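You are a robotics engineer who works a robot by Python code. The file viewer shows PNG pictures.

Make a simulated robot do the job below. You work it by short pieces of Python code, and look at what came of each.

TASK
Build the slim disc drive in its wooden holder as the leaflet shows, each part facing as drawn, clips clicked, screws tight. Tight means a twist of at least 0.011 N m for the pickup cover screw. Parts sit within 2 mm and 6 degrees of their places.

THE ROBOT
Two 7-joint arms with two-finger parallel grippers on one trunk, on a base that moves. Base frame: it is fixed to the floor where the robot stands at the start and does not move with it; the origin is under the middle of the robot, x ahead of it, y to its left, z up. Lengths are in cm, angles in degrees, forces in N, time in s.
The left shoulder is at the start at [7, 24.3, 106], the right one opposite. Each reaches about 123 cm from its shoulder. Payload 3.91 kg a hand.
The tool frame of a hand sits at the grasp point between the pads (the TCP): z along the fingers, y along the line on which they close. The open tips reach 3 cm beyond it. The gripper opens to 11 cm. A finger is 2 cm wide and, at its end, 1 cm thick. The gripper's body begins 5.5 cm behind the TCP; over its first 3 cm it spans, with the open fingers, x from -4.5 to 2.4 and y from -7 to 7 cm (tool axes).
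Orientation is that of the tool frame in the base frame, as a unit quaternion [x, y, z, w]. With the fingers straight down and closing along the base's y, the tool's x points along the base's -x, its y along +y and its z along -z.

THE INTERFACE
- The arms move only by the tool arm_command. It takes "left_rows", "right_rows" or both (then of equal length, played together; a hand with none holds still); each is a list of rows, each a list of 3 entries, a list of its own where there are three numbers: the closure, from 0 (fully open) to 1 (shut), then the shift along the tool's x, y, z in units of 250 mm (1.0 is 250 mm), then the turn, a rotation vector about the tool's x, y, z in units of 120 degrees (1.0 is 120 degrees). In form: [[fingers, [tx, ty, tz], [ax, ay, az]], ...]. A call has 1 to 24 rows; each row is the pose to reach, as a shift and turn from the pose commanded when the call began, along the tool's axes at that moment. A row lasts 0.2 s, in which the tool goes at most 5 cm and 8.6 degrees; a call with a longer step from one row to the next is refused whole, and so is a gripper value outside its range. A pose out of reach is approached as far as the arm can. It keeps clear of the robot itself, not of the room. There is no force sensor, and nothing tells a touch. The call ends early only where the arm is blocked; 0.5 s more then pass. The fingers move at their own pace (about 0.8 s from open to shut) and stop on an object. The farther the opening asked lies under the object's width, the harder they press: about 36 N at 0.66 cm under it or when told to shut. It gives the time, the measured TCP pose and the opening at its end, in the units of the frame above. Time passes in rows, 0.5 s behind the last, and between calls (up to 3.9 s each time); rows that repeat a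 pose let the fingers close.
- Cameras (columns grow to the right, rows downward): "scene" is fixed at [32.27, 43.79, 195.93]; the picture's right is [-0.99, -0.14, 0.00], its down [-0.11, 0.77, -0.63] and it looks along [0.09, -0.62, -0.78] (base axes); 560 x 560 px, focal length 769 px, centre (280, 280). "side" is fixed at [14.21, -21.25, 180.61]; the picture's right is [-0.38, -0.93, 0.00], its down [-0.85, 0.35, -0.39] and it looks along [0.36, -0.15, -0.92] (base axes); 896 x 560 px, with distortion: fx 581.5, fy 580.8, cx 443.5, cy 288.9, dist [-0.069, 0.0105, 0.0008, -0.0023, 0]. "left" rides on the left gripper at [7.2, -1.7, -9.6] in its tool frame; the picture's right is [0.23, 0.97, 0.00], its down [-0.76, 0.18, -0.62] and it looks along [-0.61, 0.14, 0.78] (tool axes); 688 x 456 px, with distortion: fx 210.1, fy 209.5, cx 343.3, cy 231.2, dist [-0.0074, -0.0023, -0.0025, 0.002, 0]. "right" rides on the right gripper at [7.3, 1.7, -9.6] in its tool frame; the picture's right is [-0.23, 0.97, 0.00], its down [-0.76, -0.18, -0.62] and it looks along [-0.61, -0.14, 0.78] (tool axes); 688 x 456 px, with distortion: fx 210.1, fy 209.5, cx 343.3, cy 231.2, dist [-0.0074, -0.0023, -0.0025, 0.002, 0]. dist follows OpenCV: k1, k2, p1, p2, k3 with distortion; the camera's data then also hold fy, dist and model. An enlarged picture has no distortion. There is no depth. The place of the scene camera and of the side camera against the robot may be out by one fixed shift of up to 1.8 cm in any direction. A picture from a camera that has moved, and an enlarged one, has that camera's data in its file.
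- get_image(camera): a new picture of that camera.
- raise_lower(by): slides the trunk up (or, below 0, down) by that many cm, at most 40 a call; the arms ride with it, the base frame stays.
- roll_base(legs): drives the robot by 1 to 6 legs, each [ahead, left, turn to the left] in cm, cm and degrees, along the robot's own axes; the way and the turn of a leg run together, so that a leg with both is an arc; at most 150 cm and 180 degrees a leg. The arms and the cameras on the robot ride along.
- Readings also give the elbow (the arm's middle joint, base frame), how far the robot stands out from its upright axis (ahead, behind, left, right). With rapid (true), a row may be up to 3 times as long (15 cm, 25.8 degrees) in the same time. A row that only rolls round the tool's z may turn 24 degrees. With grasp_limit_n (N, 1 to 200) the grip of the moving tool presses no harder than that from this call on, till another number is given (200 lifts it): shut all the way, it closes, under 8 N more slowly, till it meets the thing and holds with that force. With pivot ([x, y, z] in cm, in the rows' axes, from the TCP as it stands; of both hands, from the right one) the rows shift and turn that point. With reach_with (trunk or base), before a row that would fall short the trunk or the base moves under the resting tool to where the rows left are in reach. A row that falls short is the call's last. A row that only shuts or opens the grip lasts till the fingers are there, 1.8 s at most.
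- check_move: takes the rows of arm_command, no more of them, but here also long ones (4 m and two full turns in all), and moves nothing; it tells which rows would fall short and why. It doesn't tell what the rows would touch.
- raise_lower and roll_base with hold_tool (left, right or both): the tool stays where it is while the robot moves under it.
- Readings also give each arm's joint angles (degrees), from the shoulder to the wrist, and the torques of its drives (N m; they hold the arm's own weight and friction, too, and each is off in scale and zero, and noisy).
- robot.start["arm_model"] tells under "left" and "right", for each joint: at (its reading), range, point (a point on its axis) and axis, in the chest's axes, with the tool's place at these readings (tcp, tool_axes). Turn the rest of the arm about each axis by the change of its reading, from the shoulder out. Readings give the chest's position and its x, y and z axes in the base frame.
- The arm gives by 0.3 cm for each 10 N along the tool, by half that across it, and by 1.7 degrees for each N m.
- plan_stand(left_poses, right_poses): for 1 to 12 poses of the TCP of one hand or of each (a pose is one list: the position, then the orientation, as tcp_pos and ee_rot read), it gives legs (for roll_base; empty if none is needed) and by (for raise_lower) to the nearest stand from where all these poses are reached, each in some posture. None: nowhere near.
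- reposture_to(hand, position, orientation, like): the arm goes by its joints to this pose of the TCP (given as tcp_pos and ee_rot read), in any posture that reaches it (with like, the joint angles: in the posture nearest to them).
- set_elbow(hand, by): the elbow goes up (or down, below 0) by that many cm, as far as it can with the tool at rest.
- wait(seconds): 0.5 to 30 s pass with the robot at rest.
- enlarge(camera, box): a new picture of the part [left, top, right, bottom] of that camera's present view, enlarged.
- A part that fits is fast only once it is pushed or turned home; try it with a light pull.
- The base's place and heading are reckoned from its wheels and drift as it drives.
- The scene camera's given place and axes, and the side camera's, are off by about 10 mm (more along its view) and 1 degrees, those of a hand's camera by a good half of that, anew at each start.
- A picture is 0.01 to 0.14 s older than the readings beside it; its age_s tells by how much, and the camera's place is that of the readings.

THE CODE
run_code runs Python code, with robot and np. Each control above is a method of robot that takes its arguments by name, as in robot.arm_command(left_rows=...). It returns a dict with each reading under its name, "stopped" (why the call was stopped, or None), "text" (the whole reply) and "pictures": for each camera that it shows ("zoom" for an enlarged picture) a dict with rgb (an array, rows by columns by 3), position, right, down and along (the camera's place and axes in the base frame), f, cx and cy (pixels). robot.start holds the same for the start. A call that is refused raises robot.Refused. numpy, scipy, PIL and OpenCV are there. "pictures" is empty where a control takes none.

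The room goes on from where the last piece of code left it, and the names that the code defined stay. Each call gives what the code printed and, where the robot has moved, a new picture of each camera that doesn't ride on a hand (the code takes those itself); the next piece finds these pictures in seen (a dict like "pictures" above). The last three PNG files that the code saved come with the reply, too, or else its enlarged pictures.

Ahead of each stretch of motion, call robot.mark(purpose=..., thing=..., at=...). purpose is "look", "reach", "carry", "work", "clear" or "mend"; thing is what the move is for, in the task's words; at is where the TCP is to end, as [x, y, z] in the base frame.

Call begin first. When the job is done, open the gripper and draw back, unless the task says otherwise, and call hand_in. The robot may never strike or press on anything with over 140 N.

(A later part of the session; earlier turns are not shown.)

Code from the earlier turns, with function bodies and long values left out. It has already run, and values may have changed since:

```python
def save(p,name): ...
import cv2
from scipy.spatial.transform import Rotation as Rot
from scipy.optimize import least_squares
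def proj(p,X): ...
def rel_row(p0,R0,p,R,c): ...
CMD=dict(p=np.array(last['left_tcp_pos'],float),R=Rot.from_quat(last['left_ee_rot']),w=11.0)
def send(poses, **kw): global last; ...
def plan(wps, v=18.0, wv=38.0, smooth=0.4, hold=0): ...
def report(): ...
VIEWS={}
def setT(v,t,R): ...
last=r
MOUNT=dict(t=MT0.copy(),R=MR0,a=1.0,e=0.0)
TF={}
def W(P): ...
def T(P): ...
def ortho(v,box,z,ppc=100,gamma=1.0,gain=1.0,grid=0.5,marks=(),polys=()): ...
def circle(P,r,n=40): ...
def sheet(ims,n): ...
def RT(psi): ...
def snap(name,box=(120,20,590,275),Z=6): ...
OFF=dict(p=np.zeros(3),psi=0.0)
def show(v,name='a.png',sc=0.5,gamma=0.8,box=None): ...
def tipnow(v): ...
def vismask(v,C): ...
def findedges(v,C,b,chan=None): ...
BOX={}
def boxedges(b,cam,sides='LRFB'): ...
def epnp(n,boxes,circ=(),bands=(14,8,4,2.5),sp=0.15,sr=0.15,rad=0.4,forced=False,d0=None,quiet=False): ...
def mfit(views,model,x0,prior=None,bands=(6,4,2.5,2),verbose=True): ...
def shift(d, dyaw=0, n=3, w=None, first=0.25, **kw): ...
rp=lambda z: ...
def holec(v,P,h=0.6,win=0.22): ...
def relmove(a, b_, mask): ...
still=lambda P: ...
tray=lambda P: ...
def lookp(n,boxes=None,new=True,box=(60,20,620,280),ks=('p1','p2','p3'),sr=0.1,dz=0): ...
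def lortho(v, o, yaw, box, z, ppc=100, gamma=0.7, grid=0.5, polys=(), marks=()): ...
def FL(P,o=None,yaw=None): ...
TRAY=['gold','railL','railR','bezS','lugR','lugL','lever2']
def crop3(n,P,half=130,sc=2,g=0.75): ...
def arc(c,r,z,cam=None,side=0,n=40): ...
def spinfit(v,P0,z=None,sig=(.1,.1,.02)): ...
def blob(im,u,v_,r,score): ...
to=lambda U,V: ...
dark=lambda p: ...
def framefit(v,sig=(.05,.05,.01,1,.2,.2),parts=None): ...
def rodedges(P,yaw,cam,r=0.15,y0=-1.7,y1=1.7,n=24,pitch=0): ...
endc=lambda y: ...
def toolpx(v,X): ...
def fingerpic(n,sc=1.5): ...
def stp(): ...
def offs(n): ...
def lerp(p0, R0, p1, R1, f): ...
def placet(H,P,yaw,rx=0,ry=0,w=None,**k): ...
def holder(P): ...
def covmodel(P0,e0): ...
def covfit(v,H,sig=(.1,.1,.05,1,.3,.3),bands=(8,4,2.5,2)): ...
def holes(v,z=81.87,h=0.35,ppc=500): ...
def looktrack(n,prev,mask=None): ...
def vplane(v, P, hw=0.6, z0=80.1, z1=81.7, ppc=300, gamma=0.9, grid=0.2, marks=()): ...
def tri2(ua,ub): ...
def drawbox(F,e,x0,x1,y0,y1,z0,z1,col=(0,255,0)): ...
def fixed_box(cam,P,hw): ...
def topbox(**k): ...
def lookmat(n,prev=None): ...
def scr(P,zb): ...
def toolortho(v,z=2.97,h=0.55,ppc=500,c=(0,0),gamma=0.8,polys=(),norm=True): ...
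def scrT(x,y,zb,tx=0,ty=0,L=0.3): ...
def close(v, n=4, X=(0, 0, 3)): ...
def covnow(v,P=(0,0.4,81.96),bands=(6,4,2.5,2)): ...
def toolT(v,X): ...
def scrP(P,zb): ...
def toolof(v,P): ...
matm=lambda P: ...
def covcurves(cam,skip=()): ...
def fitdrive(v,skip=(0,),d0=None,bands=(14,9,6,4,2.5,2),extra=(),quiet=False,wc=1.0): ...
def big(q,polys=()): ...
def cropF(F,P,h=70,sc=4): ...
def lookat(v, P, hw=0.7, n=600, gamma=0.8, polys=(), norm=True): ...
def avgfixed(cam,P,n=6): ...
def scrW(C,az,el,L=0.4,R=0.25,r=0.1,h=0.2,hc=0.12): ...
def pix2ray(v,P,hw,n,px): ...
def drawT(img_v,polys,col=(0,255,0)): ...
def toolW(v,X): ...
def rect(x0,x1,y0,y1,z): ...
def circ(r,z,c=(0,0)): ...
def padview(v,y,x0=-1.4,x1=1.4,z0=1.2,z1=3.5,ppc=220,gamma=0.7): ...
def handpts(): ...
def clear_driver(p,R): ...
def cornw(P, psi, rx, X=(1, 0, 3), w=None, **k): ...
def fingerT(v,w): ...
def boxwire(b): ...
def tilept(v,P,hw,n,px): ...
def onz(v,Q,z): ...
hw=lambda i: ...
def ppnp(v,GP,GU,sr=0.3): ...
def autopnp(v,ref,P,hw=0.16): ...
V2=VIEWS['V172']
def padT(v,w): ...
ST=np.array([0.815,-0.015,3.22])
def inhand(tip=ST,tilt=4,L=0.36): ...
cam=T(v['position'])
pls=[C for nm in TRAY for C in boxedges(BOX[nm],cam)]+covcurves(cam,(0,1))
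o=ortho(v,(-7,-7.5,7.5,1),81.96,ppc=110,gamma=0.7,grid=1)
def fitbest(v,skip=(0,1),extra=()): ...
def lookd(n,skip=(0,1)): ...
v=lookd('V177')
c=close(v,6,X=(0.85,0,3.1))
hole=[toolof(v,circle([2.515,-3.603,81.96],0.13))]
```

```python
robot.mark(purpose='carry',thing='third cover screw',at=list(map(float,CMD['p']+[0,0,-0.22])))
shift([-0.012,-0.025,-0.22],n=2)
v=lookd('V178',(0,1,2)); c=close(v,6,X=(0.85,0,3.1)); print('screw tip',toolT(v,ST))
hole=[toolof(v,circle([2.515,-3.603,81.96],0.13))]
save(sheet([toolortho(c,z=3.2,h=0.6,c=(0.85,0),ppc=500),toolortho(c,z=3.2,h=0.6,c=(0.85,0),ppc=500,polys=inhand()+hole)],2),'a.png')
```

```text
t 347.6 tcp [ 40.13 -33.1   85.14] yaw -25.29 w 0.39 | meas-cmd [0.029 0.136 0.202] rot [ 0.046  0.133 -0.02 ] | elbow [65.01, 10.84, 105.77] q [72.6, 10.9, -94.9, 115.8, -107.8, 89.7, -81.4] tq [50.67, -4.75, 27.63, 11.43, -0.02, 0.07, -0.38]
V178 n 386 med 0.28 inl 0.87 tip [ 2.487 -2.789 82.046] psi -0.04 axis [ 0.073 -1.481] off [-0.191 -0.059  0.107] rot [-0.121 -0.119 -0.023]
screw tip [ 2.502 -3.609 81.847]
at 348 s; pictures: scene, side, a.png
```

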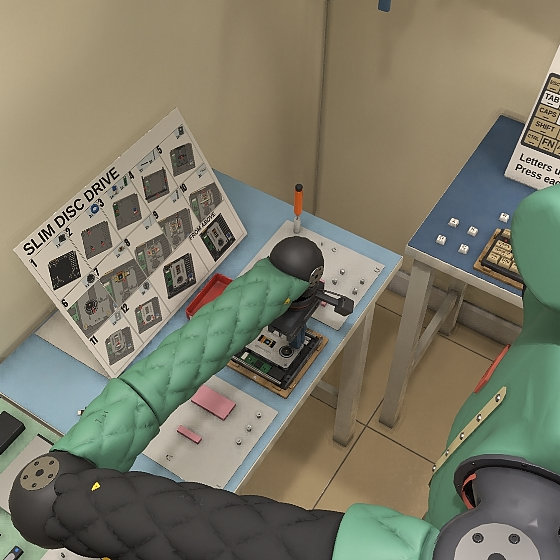

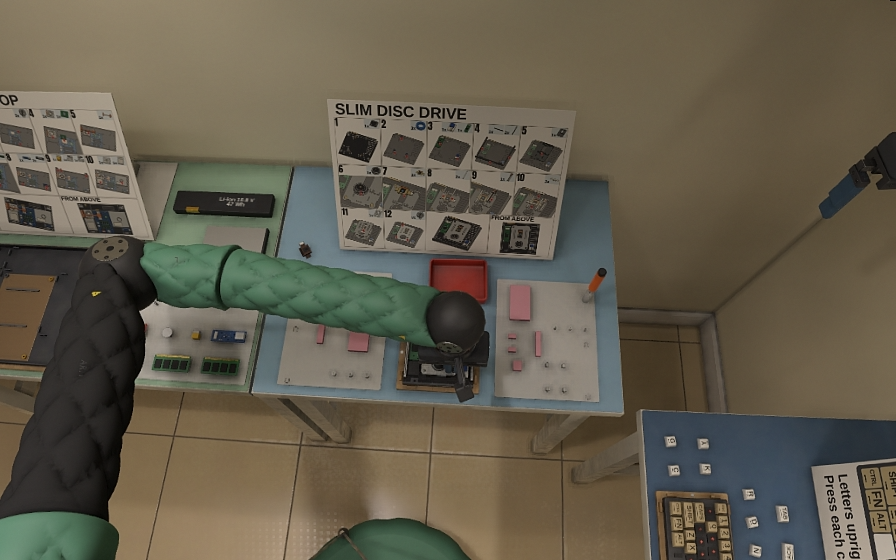

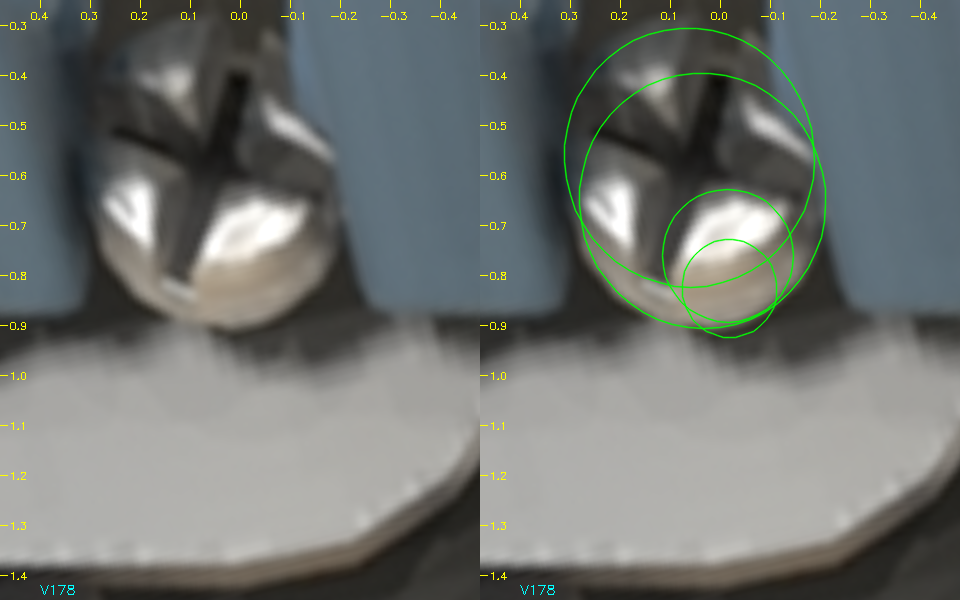

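```python
c8=c
shift([0.005,0,-0.11],n=2)
v=lookd('V179',(0,1,2)); c=close(v,6,X=(0.85,0,3.1)); print('screw tip',toolT(v,ST))
seat=[toolof(v,q) for q in scr([2.505,-3.6],82.10)]
save(sheet([toolortho(c,z=3.2,h=0.6,c=(0.85,0),ppc=500),toolortho(c,z=3.2,h=0.6,c=(0.85,0),ppc=500,polys=seat)],2),'a.png')
```

```text
t 348.1 tcp [ 40.11 -33.09  85.01] yaw -25.43 w 0.4 | meas-cmd [0.011 0.15  0.182] rot [ 0.019  0.023 -0.157] | elbow [65.16, 10.87, 105.56] q [72.6, 10.9, -95.0, 115.7, -108.0, 89.6, -81.4] tq [49.88, -3.51, 26.77, 10.03, -0.1, -0.36, -0.25]
V179 n 383 med 0.32 inl 0.89 tip [ 2.492 -2.777 81.939] psi -0.21 axis [ 0.064 -1.359] off [-0.191 -0.047  0.111] rot [-0.143 -0.122 -0.056]
screw tip [ 2.504 -3.597 81.739]
at 348 s; pictures: scene, side, a.png
```

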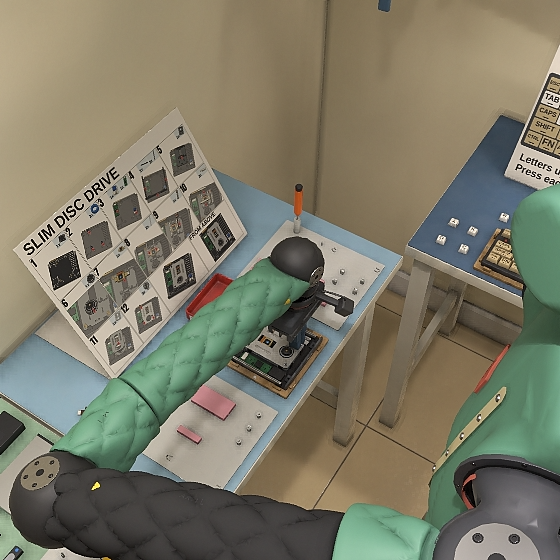

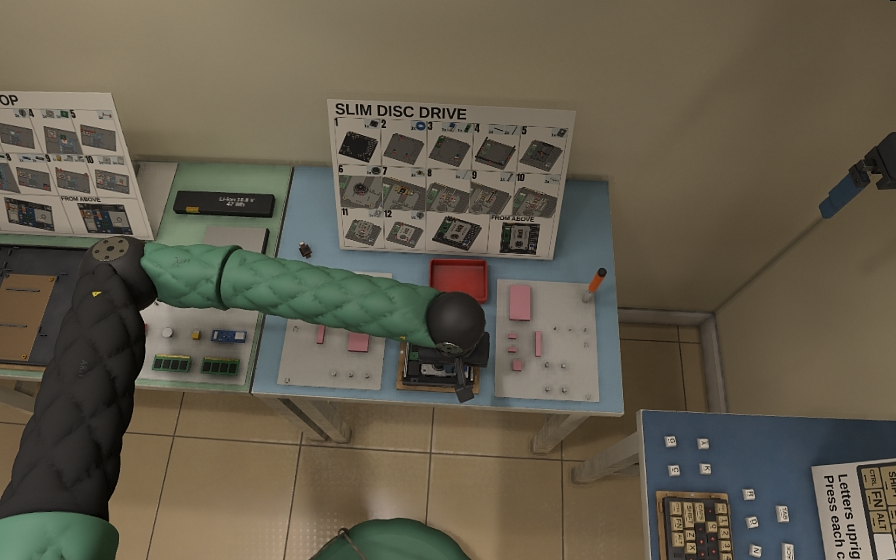

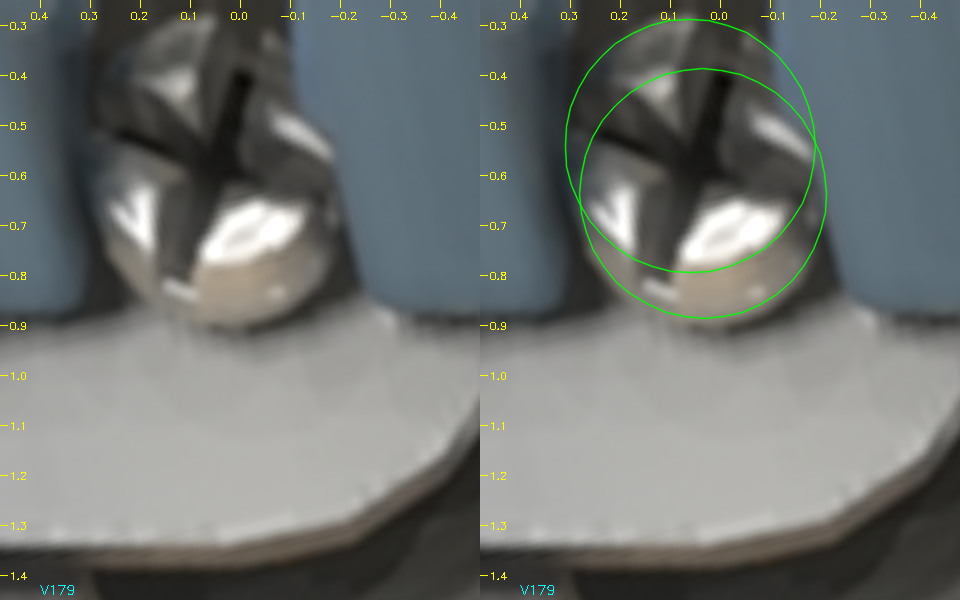

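```python
p0,R0=CMD['p'].copy(),CMD['R']; R1=RT(0)
robot.mark(purpose='clear',thing='third cover screw',at=list(map(float,p0+[0,0,2.2])))
send([(p0,R0,0.72)]*3+[(p0+[0,0,0.5],R0,0.72),(p0+TF['R'].apply([0.1,0.3,1.5]),R1,1.5),(p0+TF['R'].apply([0.3,0.6,2.2]),R1,2.4)]); report()
v=lookd('V180',(0,1,2))
def headview(v,P,z=82.25,hw=0.45,ppc=500,n=5,polys=()):
    c=close(v,n,X=toolof(v,[P[0],P[1],z])); return ortho(c,(P[0]-hw,P[1]-hw,P[0]+hw,P[1]+hw),z,ppc=ppc,gamma=0.8,grid=0.1,polys=polys)
PP=[np.array(p) for p in ((-2.5,4.4),(-2.5,-3.6),(2.5,-3.6))]
save(sheet([headview(v,P,polys=scr(P,82.10)) for P in PP],3),'a.png')
```

```text
t 349.7 tcp [ 40.44 -33.55  87.28] yaw -25.29 w 2.43 | meas-cmd [-0.073  0.218  0.252] rot [ 0.137  0.087 -0.02 ] | elbow [65.6, 10.24, 107.05] q [74.2, 10.5, -93.9, 116.2, -107.2, 90.8, -80.8] tq [50.81, -5.2, 27.08, 10.31, -0.32, 0.2, -0.39]
V180 n 422 med 0.27 inl 0.89 tip [ 2.771 -2.127 84.202] psi -0.03 axis [-0.257 -0.053] off [-0.212 -0.076  0.175] rot [ 0.118 -0.149 -0.011]
at 350 s; pictures: scene, side, a.png
```

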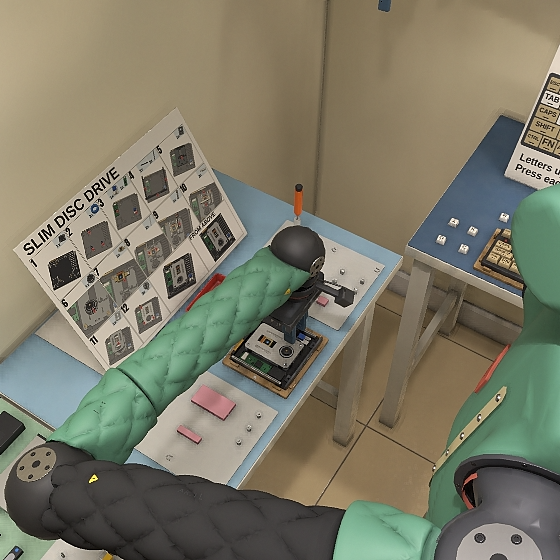

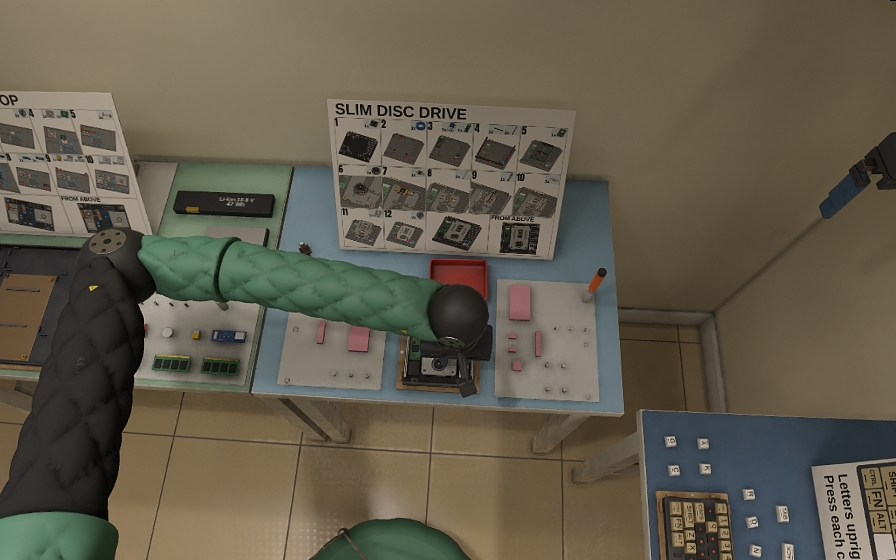

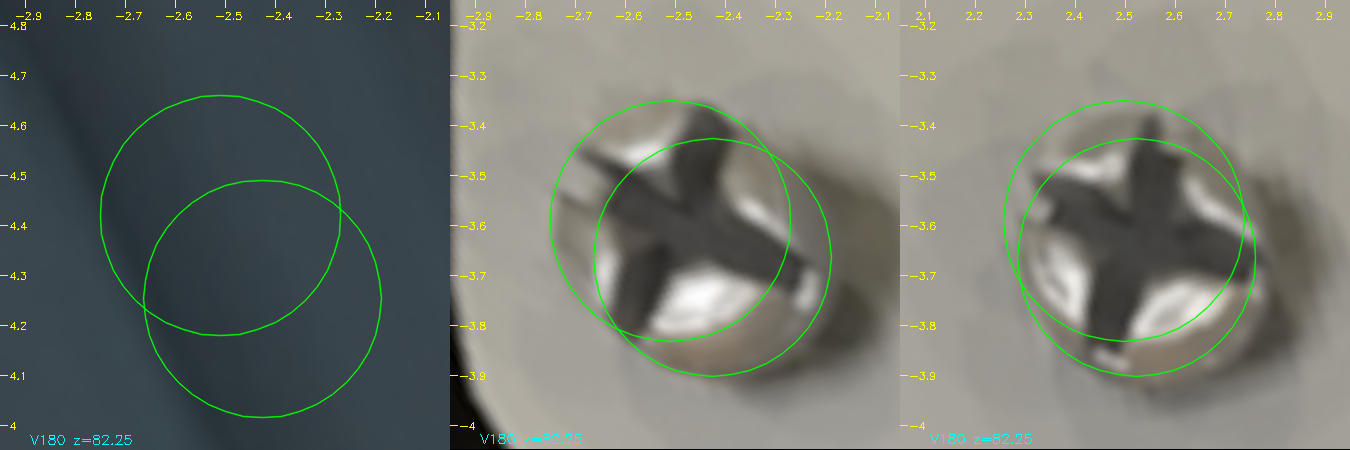

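```python
D0=np.array([27.18,12.5,80.27]); D1=np.array([27.35,12.4,93.3])
def axisat(z,a=None,b=None):
    a=D0 if a is None else a; b=D1 if b is None else b; return a+(b-a)*(z-a[2])/(b[2]-a[2])
def sil(cam,P,Q,r,n=14):
    a=(Q-P)/np.linalg.norm(Q-P); out=[]
    d=P-cam; d=d-a*(d@a); L=np.linalg.norm(d); d/=L; u=np.cross(d,a)
    for s in (1,-1):
        o=r*(s*u*np.sqrt(1-(r/L)**2)-d*r/L); out.append(np.linspace(P+o,Q+o,n))
    return out
fa=fixed_box('scene',(27.25,12.45,87),40); fb=fixed_box('side',(27.25,12.45,87),50)
def dmodel(x,cam):
    a=np.r_[x[0:2],86.0]; b=np.r_[x[2:4],92.0]; t=np.r_[x[5:7],0]
    return sil(cam,axisat(86.6,a,b),axisat(91.8,a,b),x[4])+sil(cam,t+[0,0,80.8],t+[0,0,83.8],x[7],8)
x=mfit([V2,VIEWS['V168'],fa,fb],dmodel,[27.25,12.46,27.33,12.41,0.775,27.18,12.5,0.7],bands=(12,8,4,2.5))
xD=x
ims=[]
for q in (V2,fa,fb):
    cam=T(q['position']); pl=dmodel(x,cam)
    ims.append(vplane(q,(27.25,12.45),hw=1.6,z0=80,z1=94,ppc=65,grid=1,gamma=0.7))
save(sheet(ims,3),'a.png')
```

```text
fit [27.229 12.444 27.322 12.391  0.779 27.183 12.484  0.692] n 127 med 0.43
Traceback (most recent call last):
  File "code302", line 19, in <module>
    ims.append(vplane(q,(27.25,12.45),hw=1.6,z0=80,z1=94,ppc=65,grid=1,gamma=0.7))
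               ~~~~~~^^^^^^^^^^^^^^^^^^^^^^^^^^^^^^^^^^^^^^^^^^^^^^^^^^^^^^^^^^^^
  File "code233", line 11, in vplane
    cv2.putText(o,v.get('name','')+' %.0f'%np.degrees(np.arctan2(np.linalg.norm(np.array(P[:2])-c[:2]),c[2]-P[2])),(45,o.shape[0]-6),0,0.45,(0,0,255),1)
                                                                                                            ~^^^
IndexError: tuple index out of range
at 350 s; pictures: 4998_zoom.png, 4999_zoom.png
```

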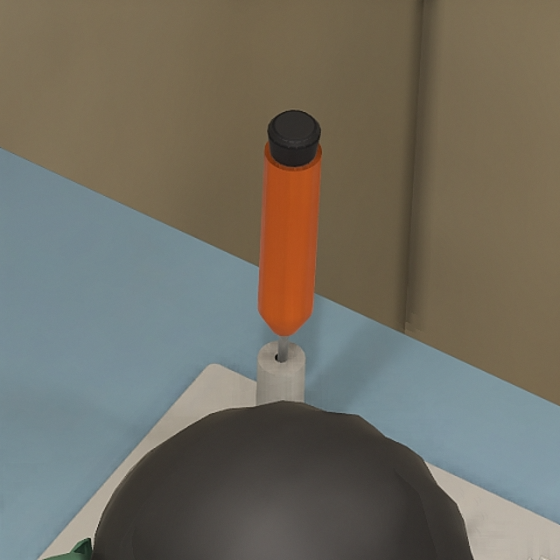

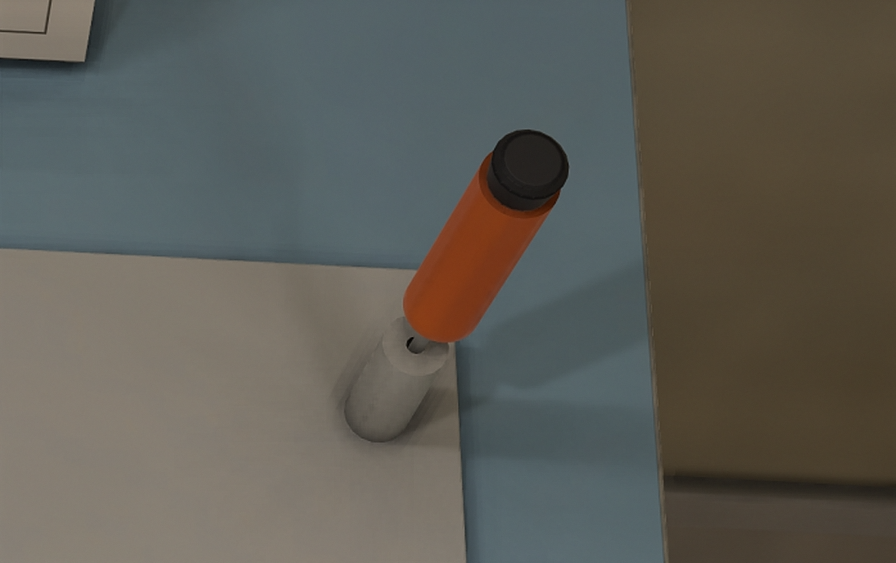

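```python
Da=np.r_[xD[0:2],86.0]; Db=np.r_[xD[2:4],92.0]
def axw(P,psi,down=(0,0,-1),X=(0.05,-0.02,3),w=None,**k):
    # pose with tool point X at P, tool z along 'down' (bench axes)
    dn=np.array(down,float); dn/=np.linalg.norm(dn); rv=np.cross([0,0,-1.],dn); Rl=TF['R']*Rot.from_rotvec(rv)*TF['R'].inv()
    R=Rl*RT(psi-OFF['psi']); d=dict(p=W(np.array(P,float)-OFF['p'])-R.apply(np.array(X,float)),R=R,**k)
    if w is not None: d['w']=w
    return d
OFF.update(p=np.array([-0.15,-0.1,0.02]),psi=0.0)
G=axisat(86.8,Da,Db); dn=Da-Db; u=np.array([np.cos(np.radians(31)),np.sin(np.radians(31)),0])
wps=[axw(G-u*18+[0,0,-0.3],48,w=3.4),axw(G-u*4.5,116,dn,w=3.4),axw(G-u*2.0,121,dn,w=3.4,v=12),axw(G,121,dn,w=3.4,v=7)]
rows=plan(wps,v=16,wv=40)
print(len(rows),[np.round(T(p+R.apply([0,0,3])),1).tolist() for p,R,w in rows])
print(robot.check_move(left_rows=[rel_row(CMD['p'],CMD['R'],p,R,0.7) for p,R,w in rows])['text'])
robot.mark(purpose='reach',thing='screwdriver',at=list(map(float,rows[-1][0])))
send(rows); report()
v=lookmat('V181'); show(v,'a.png',sc=0.4)
```

```text
19 [[3.4, -1.8, 84.1], [4.5, -1.2, 84.4], [6.0, -0.3, 84.8], [7.4, 0.6, 85.3], [8.9, 1.5, 85.7], [10.4, 2.4, 86.1], [11.9, 3.3, 86.4], [13.3, 4.1, 86.5], [14.6, 4.9, 86.6], [16.0, 5.7, 86.6], [17.4, 6.5, 86.6], [18.7, 7.3, 86.7], [20.1, 8.1, 86.7], [21.4, 9.0, 86.7], [22.8, 9.8, 86.8], [24.5, 10.8, 86.8], [26.1, 11.7, 86.8], [27.1, 12.3, 86.8], [27.4, 12.5, 86.8]]
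every row is in reach
t 354.6 tcp [ 43.19 -62.14  90.08] yaw -264.33 w 3.4 | meas-cmd [-0.025 -0.089  0.3  ] rot [-0.056 -0.106 -0.051] | elbow [53.77, -12.45, 105.67] q [70.6, -16.9, -83.3, 74.1, -112.6, 96.8, 22.7] tq [54.36, -11.26, 25.97, 11.56, -0.24, 0.32, -0.34]
V181 {'matR': [1.0, 0.0, 0.1], 'bS': [0.5, 0.4, 0.7, 1.0], 'bC2': [0.4, 0.4]} sd 0.024
  tip [27.315 12.337 87.   ] psi -239.03 axis [-0.904  0.679] tip-cmdtip [-0.043 -0.158  0.22 ] true-read [-0.134 -0.182 -0.081] [-0.007 -0.053  0.026]
at 355 s; pictures: scene, side, a.png
```

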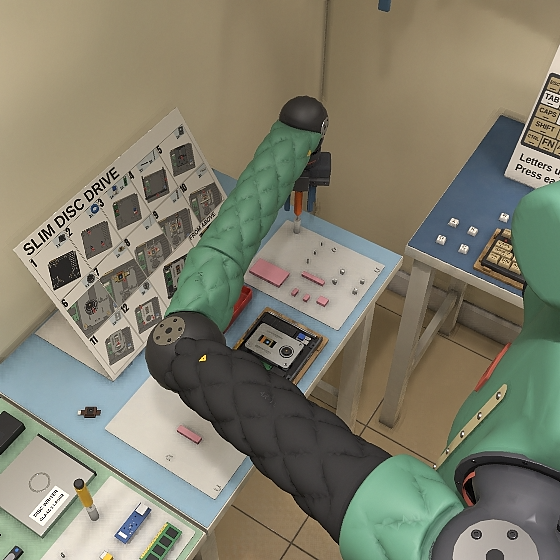

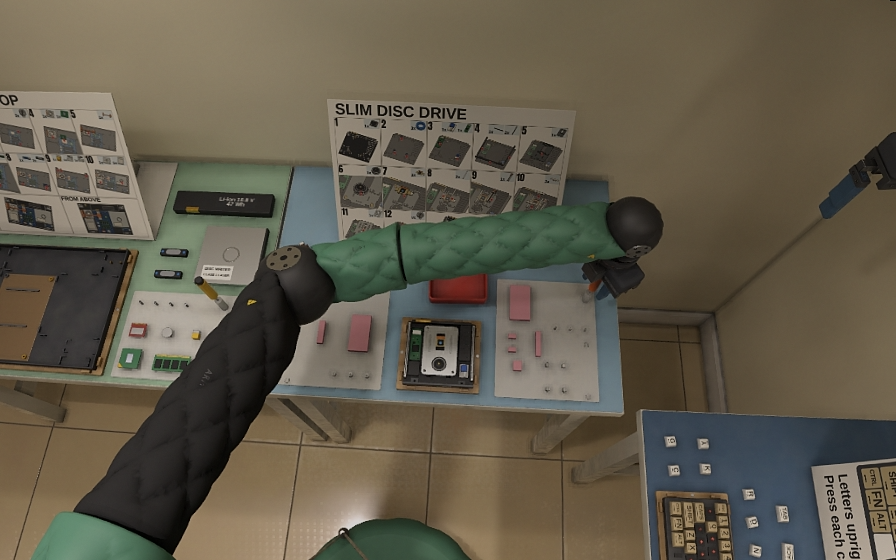

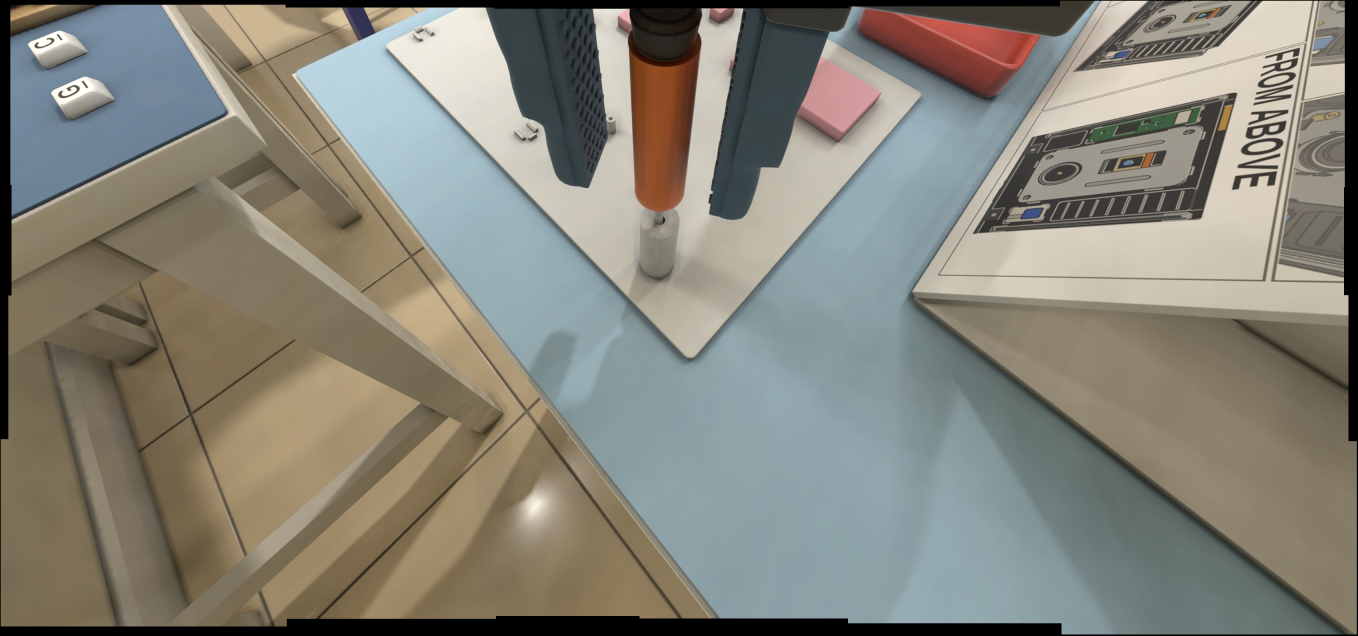

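```python
def fitpose(v,curves,d0,bands=(12,8,4,2.5,2),sr=0.08,sp=0.2,r0=(0,0,0)):
    def apply(d):
        R=Rot.from_rotvec(np.radians(d[3:]))*v['R']; p=v['tcp']+d[:3]; setT(v,p+R.apply(MOUNT['t']),R*MOUNT['R']); v['tp'],v['tR']=p,R
    d=np.array(d0,float)
    for b in bands:
        apply(d); Cs=[W(C) for C in curves(T(v['position']))]; tg=[findedges(v,C,b) for C in Cs]
        def f(x,parts=False):
            apply(x); out=[w*((proj(v,C)-E)*nn).sum(1) for C,(E,nn,w) in zip(Cs,tg)]
            return out if parts else np.concatenate(out+[np.tile((x[3:]-r0)/sr/5,25),x[:3]/sp])
        s=least_squares(f,d,loss='cauchy',f_scale=max(0.7,b/5)); d=s.x
    print([round(float(np.median(np.abs(o[o!=0]))),1) if (o!=0).any() else None for o in f(d,True)],'true-read',TF['R'].inv().apply(d[:3]),d[3:],'sd',np.sqrt(np.diag(np.linalg.inv(s.jac.T@s.jac)))[:3]); v['d']=d
mx=BOX['matR']; xr=mx['c'][0]+mx['w']/2; yb=mx['c'][1]+mx['l']/2
def cv(cam):
    return dmodel(xD,cam)[2:]+[np.linspace([xr,11,80.27],[xr,15.5,80.27],14),np.linspace([xr,-6.5,80.27],[xr,6,80.27],14),np.linspace([24,yb,80.27],[28.4,yb,80.27],14),np.linspace([11,yb,80.27],[19,yb,80.27],14),np.linspace([25,-7.205,80.27],[28.4,-7.205,80.27],8)]
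fitpose(v,cv,np.r_[v['tp']-v['tcp'],0,0,0])
print('tip',tipnow(v),'off',tipnow(v)-T(CMD['p']+CMD['R'].apply([0,0,3])))
print('handle in tool',toolof(v,axisat(87,Da,Db)),toolof(v,axisat(92,Da,Db)))
def hm(x,cam):
    return sil(cam,toolT(v,(x[0],x[1],3.0)),toolT(v,(x[2],x[3],-1.8)),0.779,20)
a,b=toolof(v,axisat(87,Da,Db)),toolof(v,axisat(91.8,Da,Db)); x0=np.r_[a[:2],b[:2]]
xh=mfit([v],hm,x0,prior=lambda x:(x-x0)/0.3,bands=(12,8,4,2.5))
cam=T(v['position']); pl=cv(cam)+hm(xh,cam)+[circle(axisat(92.3,Da,Db),0.78),circle(axisat(86.2,Da,Db),0.78),circle([27.183,12.484,84.27],0.69),circle([27.183,12.484,80.27],0.69)]
o=drawT(v,[W(p) for p in pl]); save(np.rot90(o,2)[:900,1200:2200].copy(),'a.png')
```

```text
[None, 1.8, 0.0, 0.1, 0.1, 0.0, 0.0] true-read [-0.128 -0.132 -0.071] [ 0.01  -0.006  0.011] sd [0.014 0.013 0.029]
tip [27.322 12.384 87.009] off [-0.036 -0.11   0.229]
handle in tool [-0.04  -0.084  3.011] [-0.035 -0.093 -1.99 ]
  fit [ 0.021 -0.15   0.018 -0.189] n 40 med 0.0
at 355 s; pictures: a.png
```

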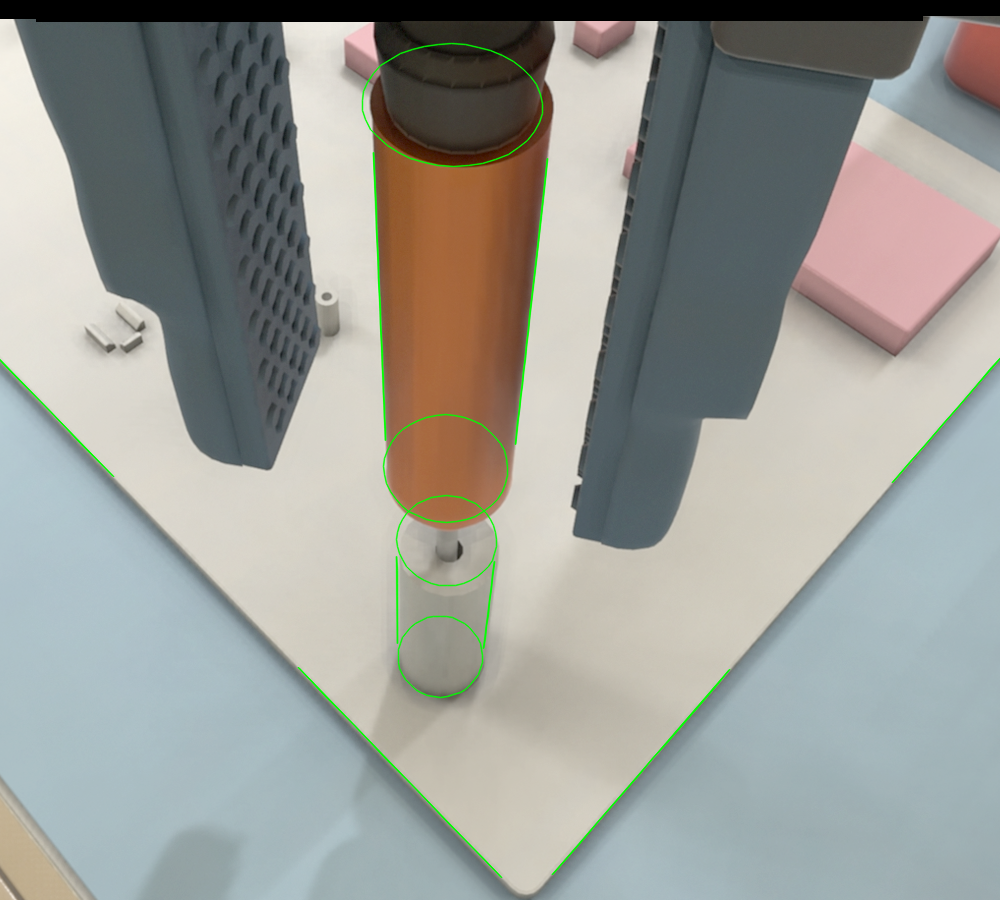

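```python
p0=CMD['p']+CMD['R'].apply([-0.035,-0.125,0]); R0=CMD['R']; zax=R0.apply([0,0,1])
PICK=dict(p=p0.copy(),R=R0)
robot.mark(purpose='reach',thing='screwdriver',at=list(map(float,p0)))
send([(p0,R0,2.1)]+[(p0,R0,0.0)]*4,grasp_limit_n=10); report()
if 1.3<last['left_width']<1.65:
    robot.mark(purpose='carry',thing='screwdriver',at=list(map(float,p0-zax*4.8)))
    send([(p0-zax*s,R0,0.0) for s in (0.5,1.7,3.2,4.3,4.8)]); report()
v=snap('V182',(60,20,620,280)); show(v,'a.png',sc=0.4)
c=close(v,8,X=(0.05,0,9.5)); save(lookat(c,toolT(v,(0.05,0,9.3)),hw=0.9,n=700),'b.png')
```

```text
t 356.9 tcp [ 43.29 -62.02  90.11] yaw -264.33 w 1.67 | meas-cmd [-0.046 -0.017  0.328] rot [ 0.013  0.141 -0.049] | elbow [53.97, -12.54, 105.43] q [70.6, -16.9, -83.1, 73.8, -112.3, 96.8, 22.4] tq [53.37, -8.8, 26.08, 10.28, -0.63, 0.34, -0.44]
at 357 s; pictures: scene, side, a.png, b.png
```

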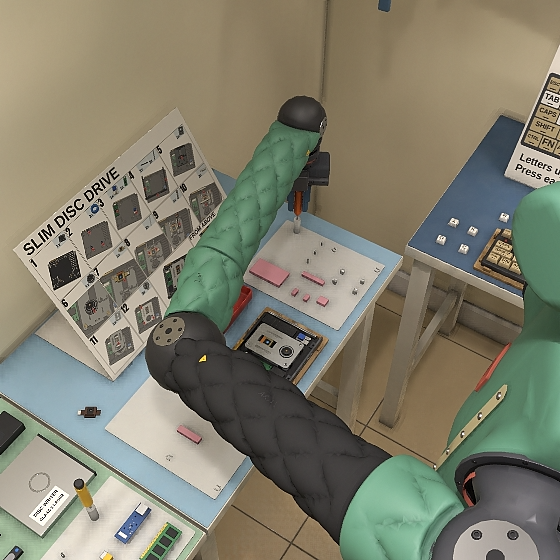

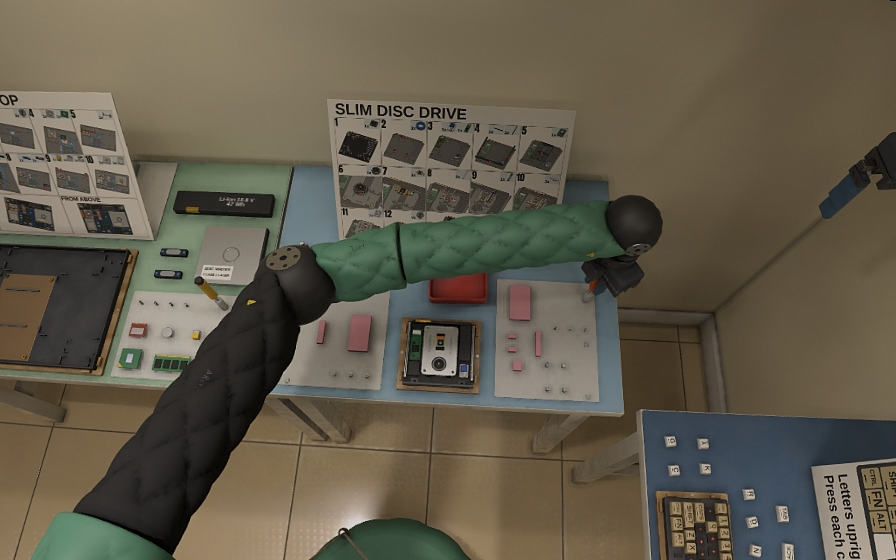

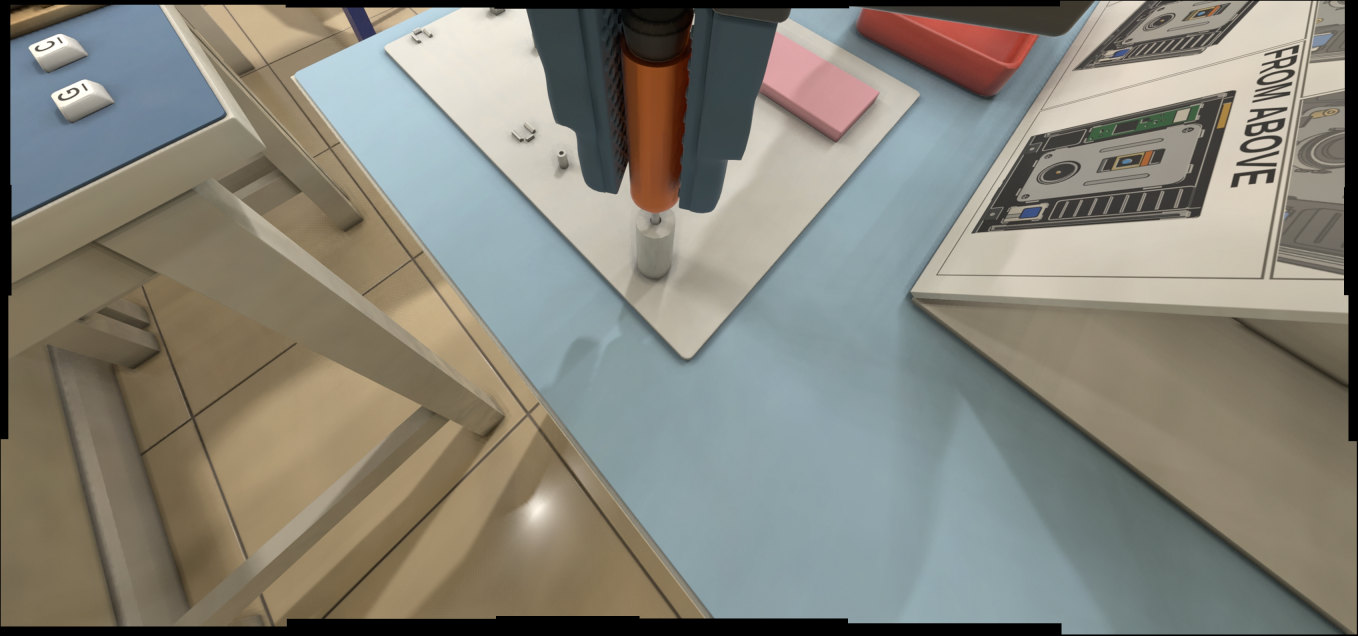

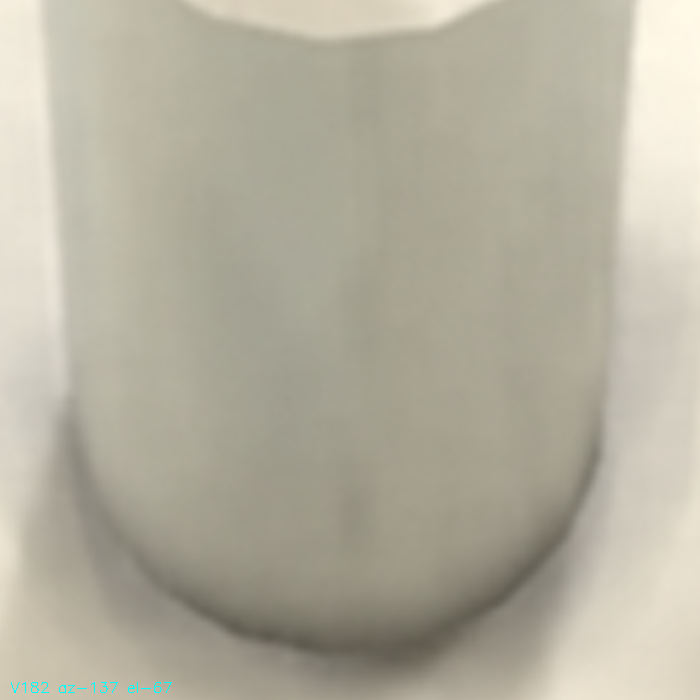

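```python
r=robot.get_image(camera='left'); print({k:r[k] for k in r if k in('t','left_width','text')})
c=close(v,6,X=(0.05,0,2.0)); save(toolortho(c,z=2.0,h=1.6,c=(0.2,0),ppc=250),'a.png')
a,b=np.array([0.05,-0.02]),np.array([0.05,-0.02]); x0=np.r_[a,b]
xh=mfit([v],hm,x0,prior=lambda x:(x-x0)/0.3,bands=(8,4,2.5))
```

```text
{'text': 'taken'}
  fit [ 0.053 -0.012  0.053 -0.012] n 19 med 0.14
at 357 s; pictures: a.png
```

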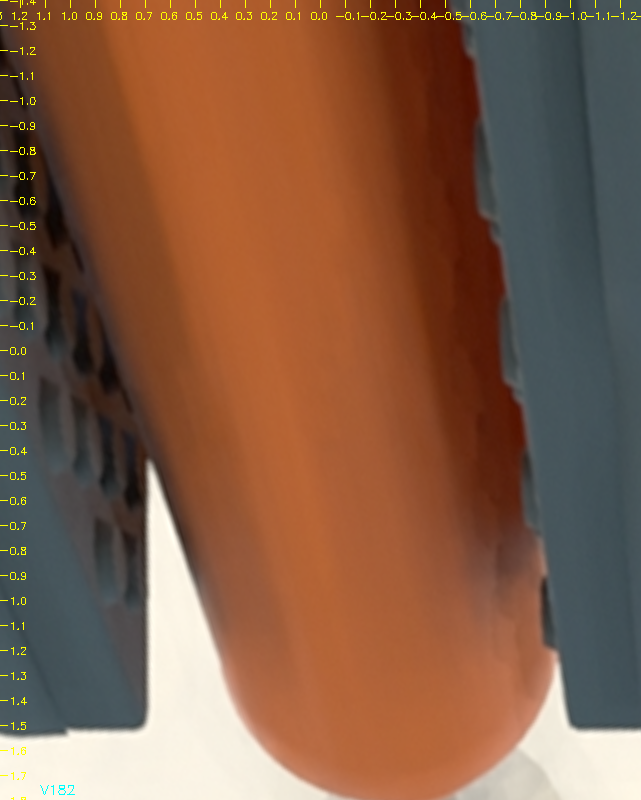

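```python
robot.mark(purpose='carry',thing='screwdriver',at=list(map(float,p0-zax*4.8)))
send([(p0-zax*s,R0,0.0) for s in (0,0.5,1.7,3.2,4.3,4.8)]); report()
vprev=v
v=snap('V183',(60,20,620,280)); show(v,'a.png',sc=0.4)
c=close(v,8,X=(0.05,0,9.5)); 
P=toolT(v,(0.05,0,9.3)); fa=avgfixed('scene',P); fb=avgfixed('side',P)
save(sheet([lookat(c,P,hw=0.8,n=520),lookat(fa,P,hw=1.0,n=520),lookat(fb,P,hw=1.0,n=520)],3),'b.png')
```

```text
t 358.6 tcp [ 43.34 -61.82  94.66] yaw -264.33 w 1.67 | meas-cmd [0.074 0.233 0.079] rot [ 0.021 -0.021 -0.05 ] | elbow [55.15, -12.61, 109.56] q [75.7, -16.6, -83.4, 75.4, -107.1, 97.1, 24.3] tq [56.04, -8.76, 26.63, 9.95, -0.28, 0.24, -0.43]
at 359 s; pictures: scene, side, a.png, b.png
```

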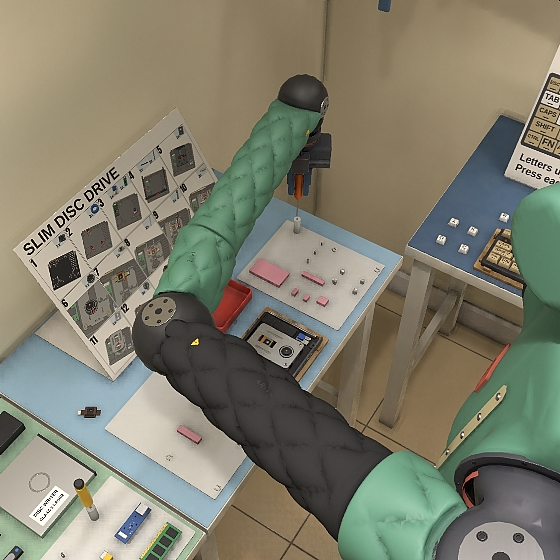

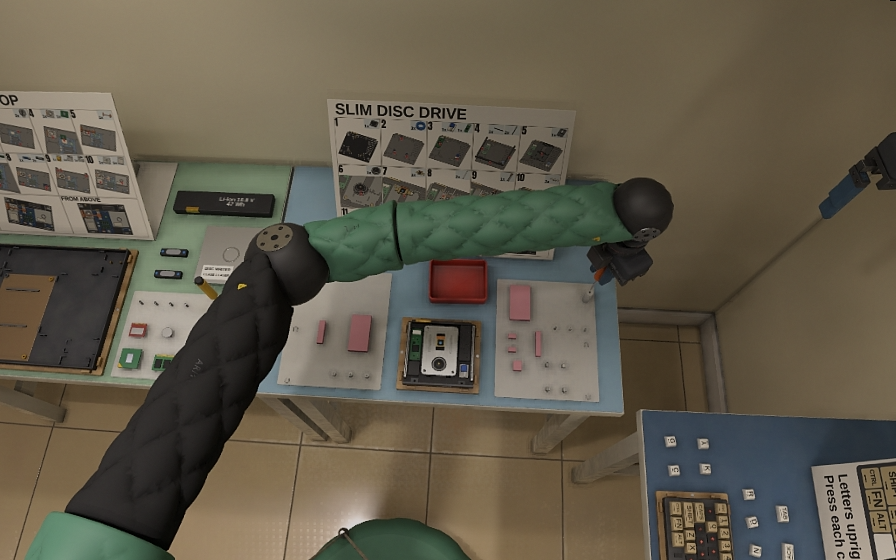

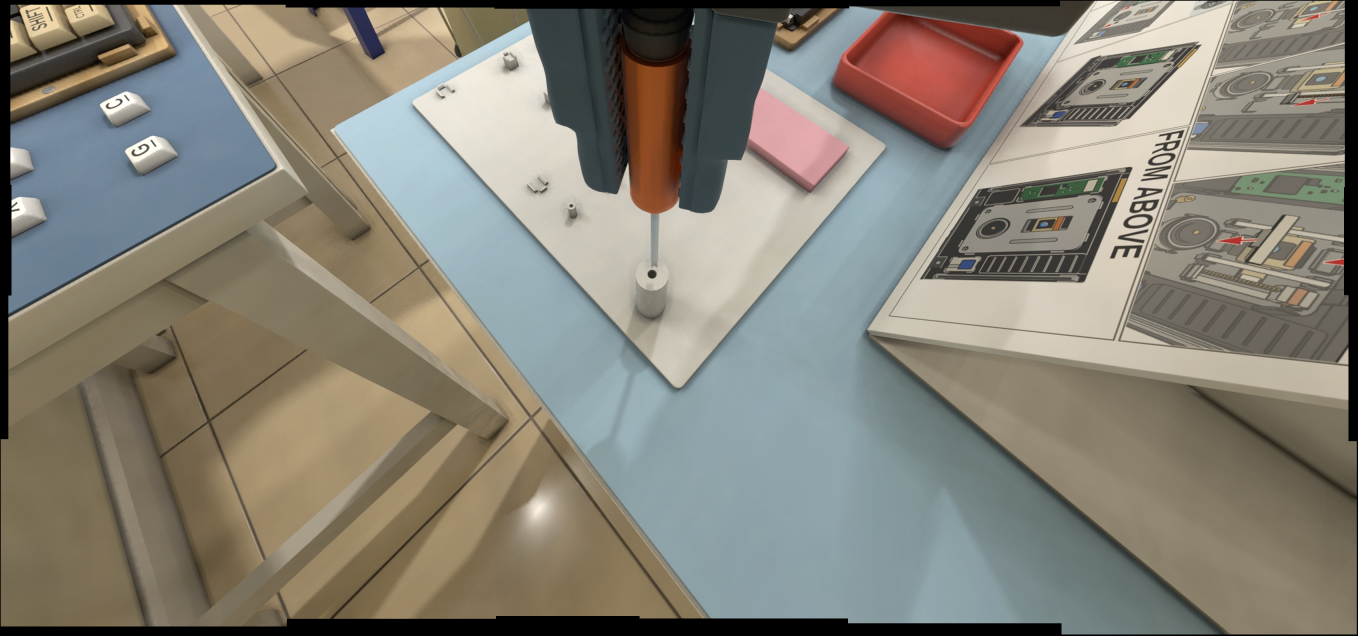

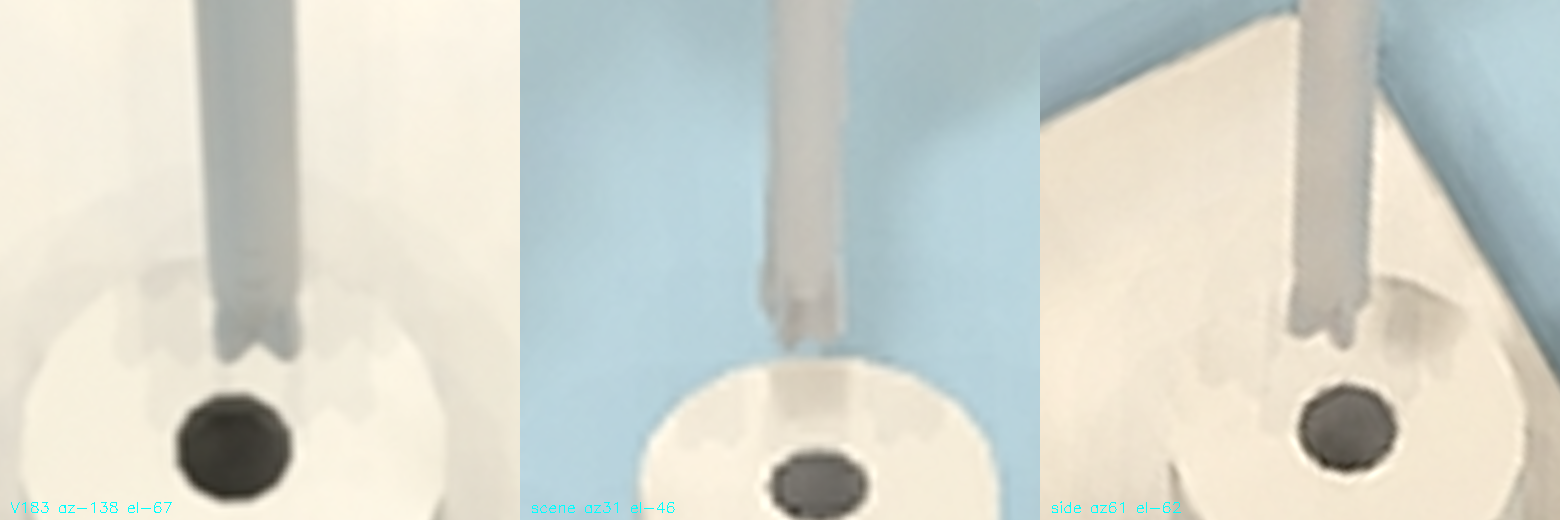

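```python
def cv2_(cam):
    return dmodel(xD,cam)[2:]+[np.linspace([xr,9,80.27],[xr,15.5,80.27],14),np.linspace([xr,-6.5,80.27],[xr,6,80.27],14),np.linspace([23,yb,80.27],[28.4,yb,80.27],14),np.linspace([11,yb,80.27],[19,yb,80.27],14),np.linspace([22,-7.205,80.27],[28.4,-7.205,80.27],8)]
A=[];b=[]
for vv,hw_,tip,hole in [(c,0.8,(258,329),(233,447)),(fa,1.0,(283,322),(299,485)),(fb,1.0,(288,314),(307,428))]:
    t,u_,w_,d=pix2ray(vv,P,hw_,520,tip); h,_,_,_=pix2ray(vv,P,hw_,520,hole)
    if vv is c:
        t=t; h=h*1.04
    A+=[u_,w_]; b+=list(t-h)
x=np.linalg.lstsq(np.array(A),np.array(b),rcond=None)[0]; print('tip-hole',x,np.array(A)@x-b)
tipray=toolof(c,tilept(c,P,0.8,520,(258,329))); holeray=toolof(c,tilept(c,P,0.8,520,(233,447)))
fitpose(v,cv2_,np.r_[TF['R'].apply([-0.13,-0.13,-0.07]),0,0,0]); print('tip',tipnow(v),'off',tipnow(v)-T(CMD['p']+CMD['R'].apply([0,0,3])))
cam=T(v['position']); hr=toolT(v,holeray); tr=toolT(v,tipray)
for z in (84.0,84.1,84.2,84.27): print(z,onz(v,hr,z))
for z in (9.3,9.5,9.7):
    q=MOUNT['t']+(tipray-MOUNT['t'])*(z-MOUNT['t'][2])/(tipray[2]-MOUNT['t'][2]); print(q,toolT(v,q))
c=close(v,8,X=(0.05,0,7.5))
def shm(x,cam): return sil(cam,toolT(v,(0.05,x[0],5.8)),toolT(v,(0.05,x[1],8.8)),x[2],20)
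xs=mfit([c],shm,[-0.02,-0.02,0.14],bands=(8,4,2.5))
```

```text
tip-hole [-0.063  0.041  0.942] [-0.008  0.001 -0.006 -0.002 -0.002  0.002]
[1.1, 1.0, 0.0, 0.1, 0.2, 0.0, 0.0] true-read [ 0.005 -0.079 -0.004] [ 0.015 -0.014 -0.004] sd [0.02  0.018 0.032]
tip [27.099 12.43  91.656] off [-0.24  -0.11   0.074]
84.0 [27.16  12.508 84.   ]
84.1 [27.189 12.535 84.1  ]
84.2 [27.218 12.561 84.2  ]
84.27 [27.238 12.58  84.27 ]
[ 0.278 -0.041  9.3  ] [27.213 12.666 85.355]
[ 0.198 -0.021  9.5  ] [27.152 12.61  85.156]
[ 0.119 -0.002  9.7  ] [27.09  12.555 84.956]
numpy/_core/fromnumeric.py:3860: RuntimeWarning: Mean of empty slice.
  return _methods._mean(a, axis=axis, dtype=dtype,
numpy/_core/_methods.py:144: RuntimeWarning: invalid value encountered in scalar divide
  ret = ret.dtype.type(ret / rcount)
  fit [0.003 0.015 0.144] n 0 med nan
at 359 s; pictures: 5119_zoom.png, 5120_zoom.png, 5121_zoom.png
```

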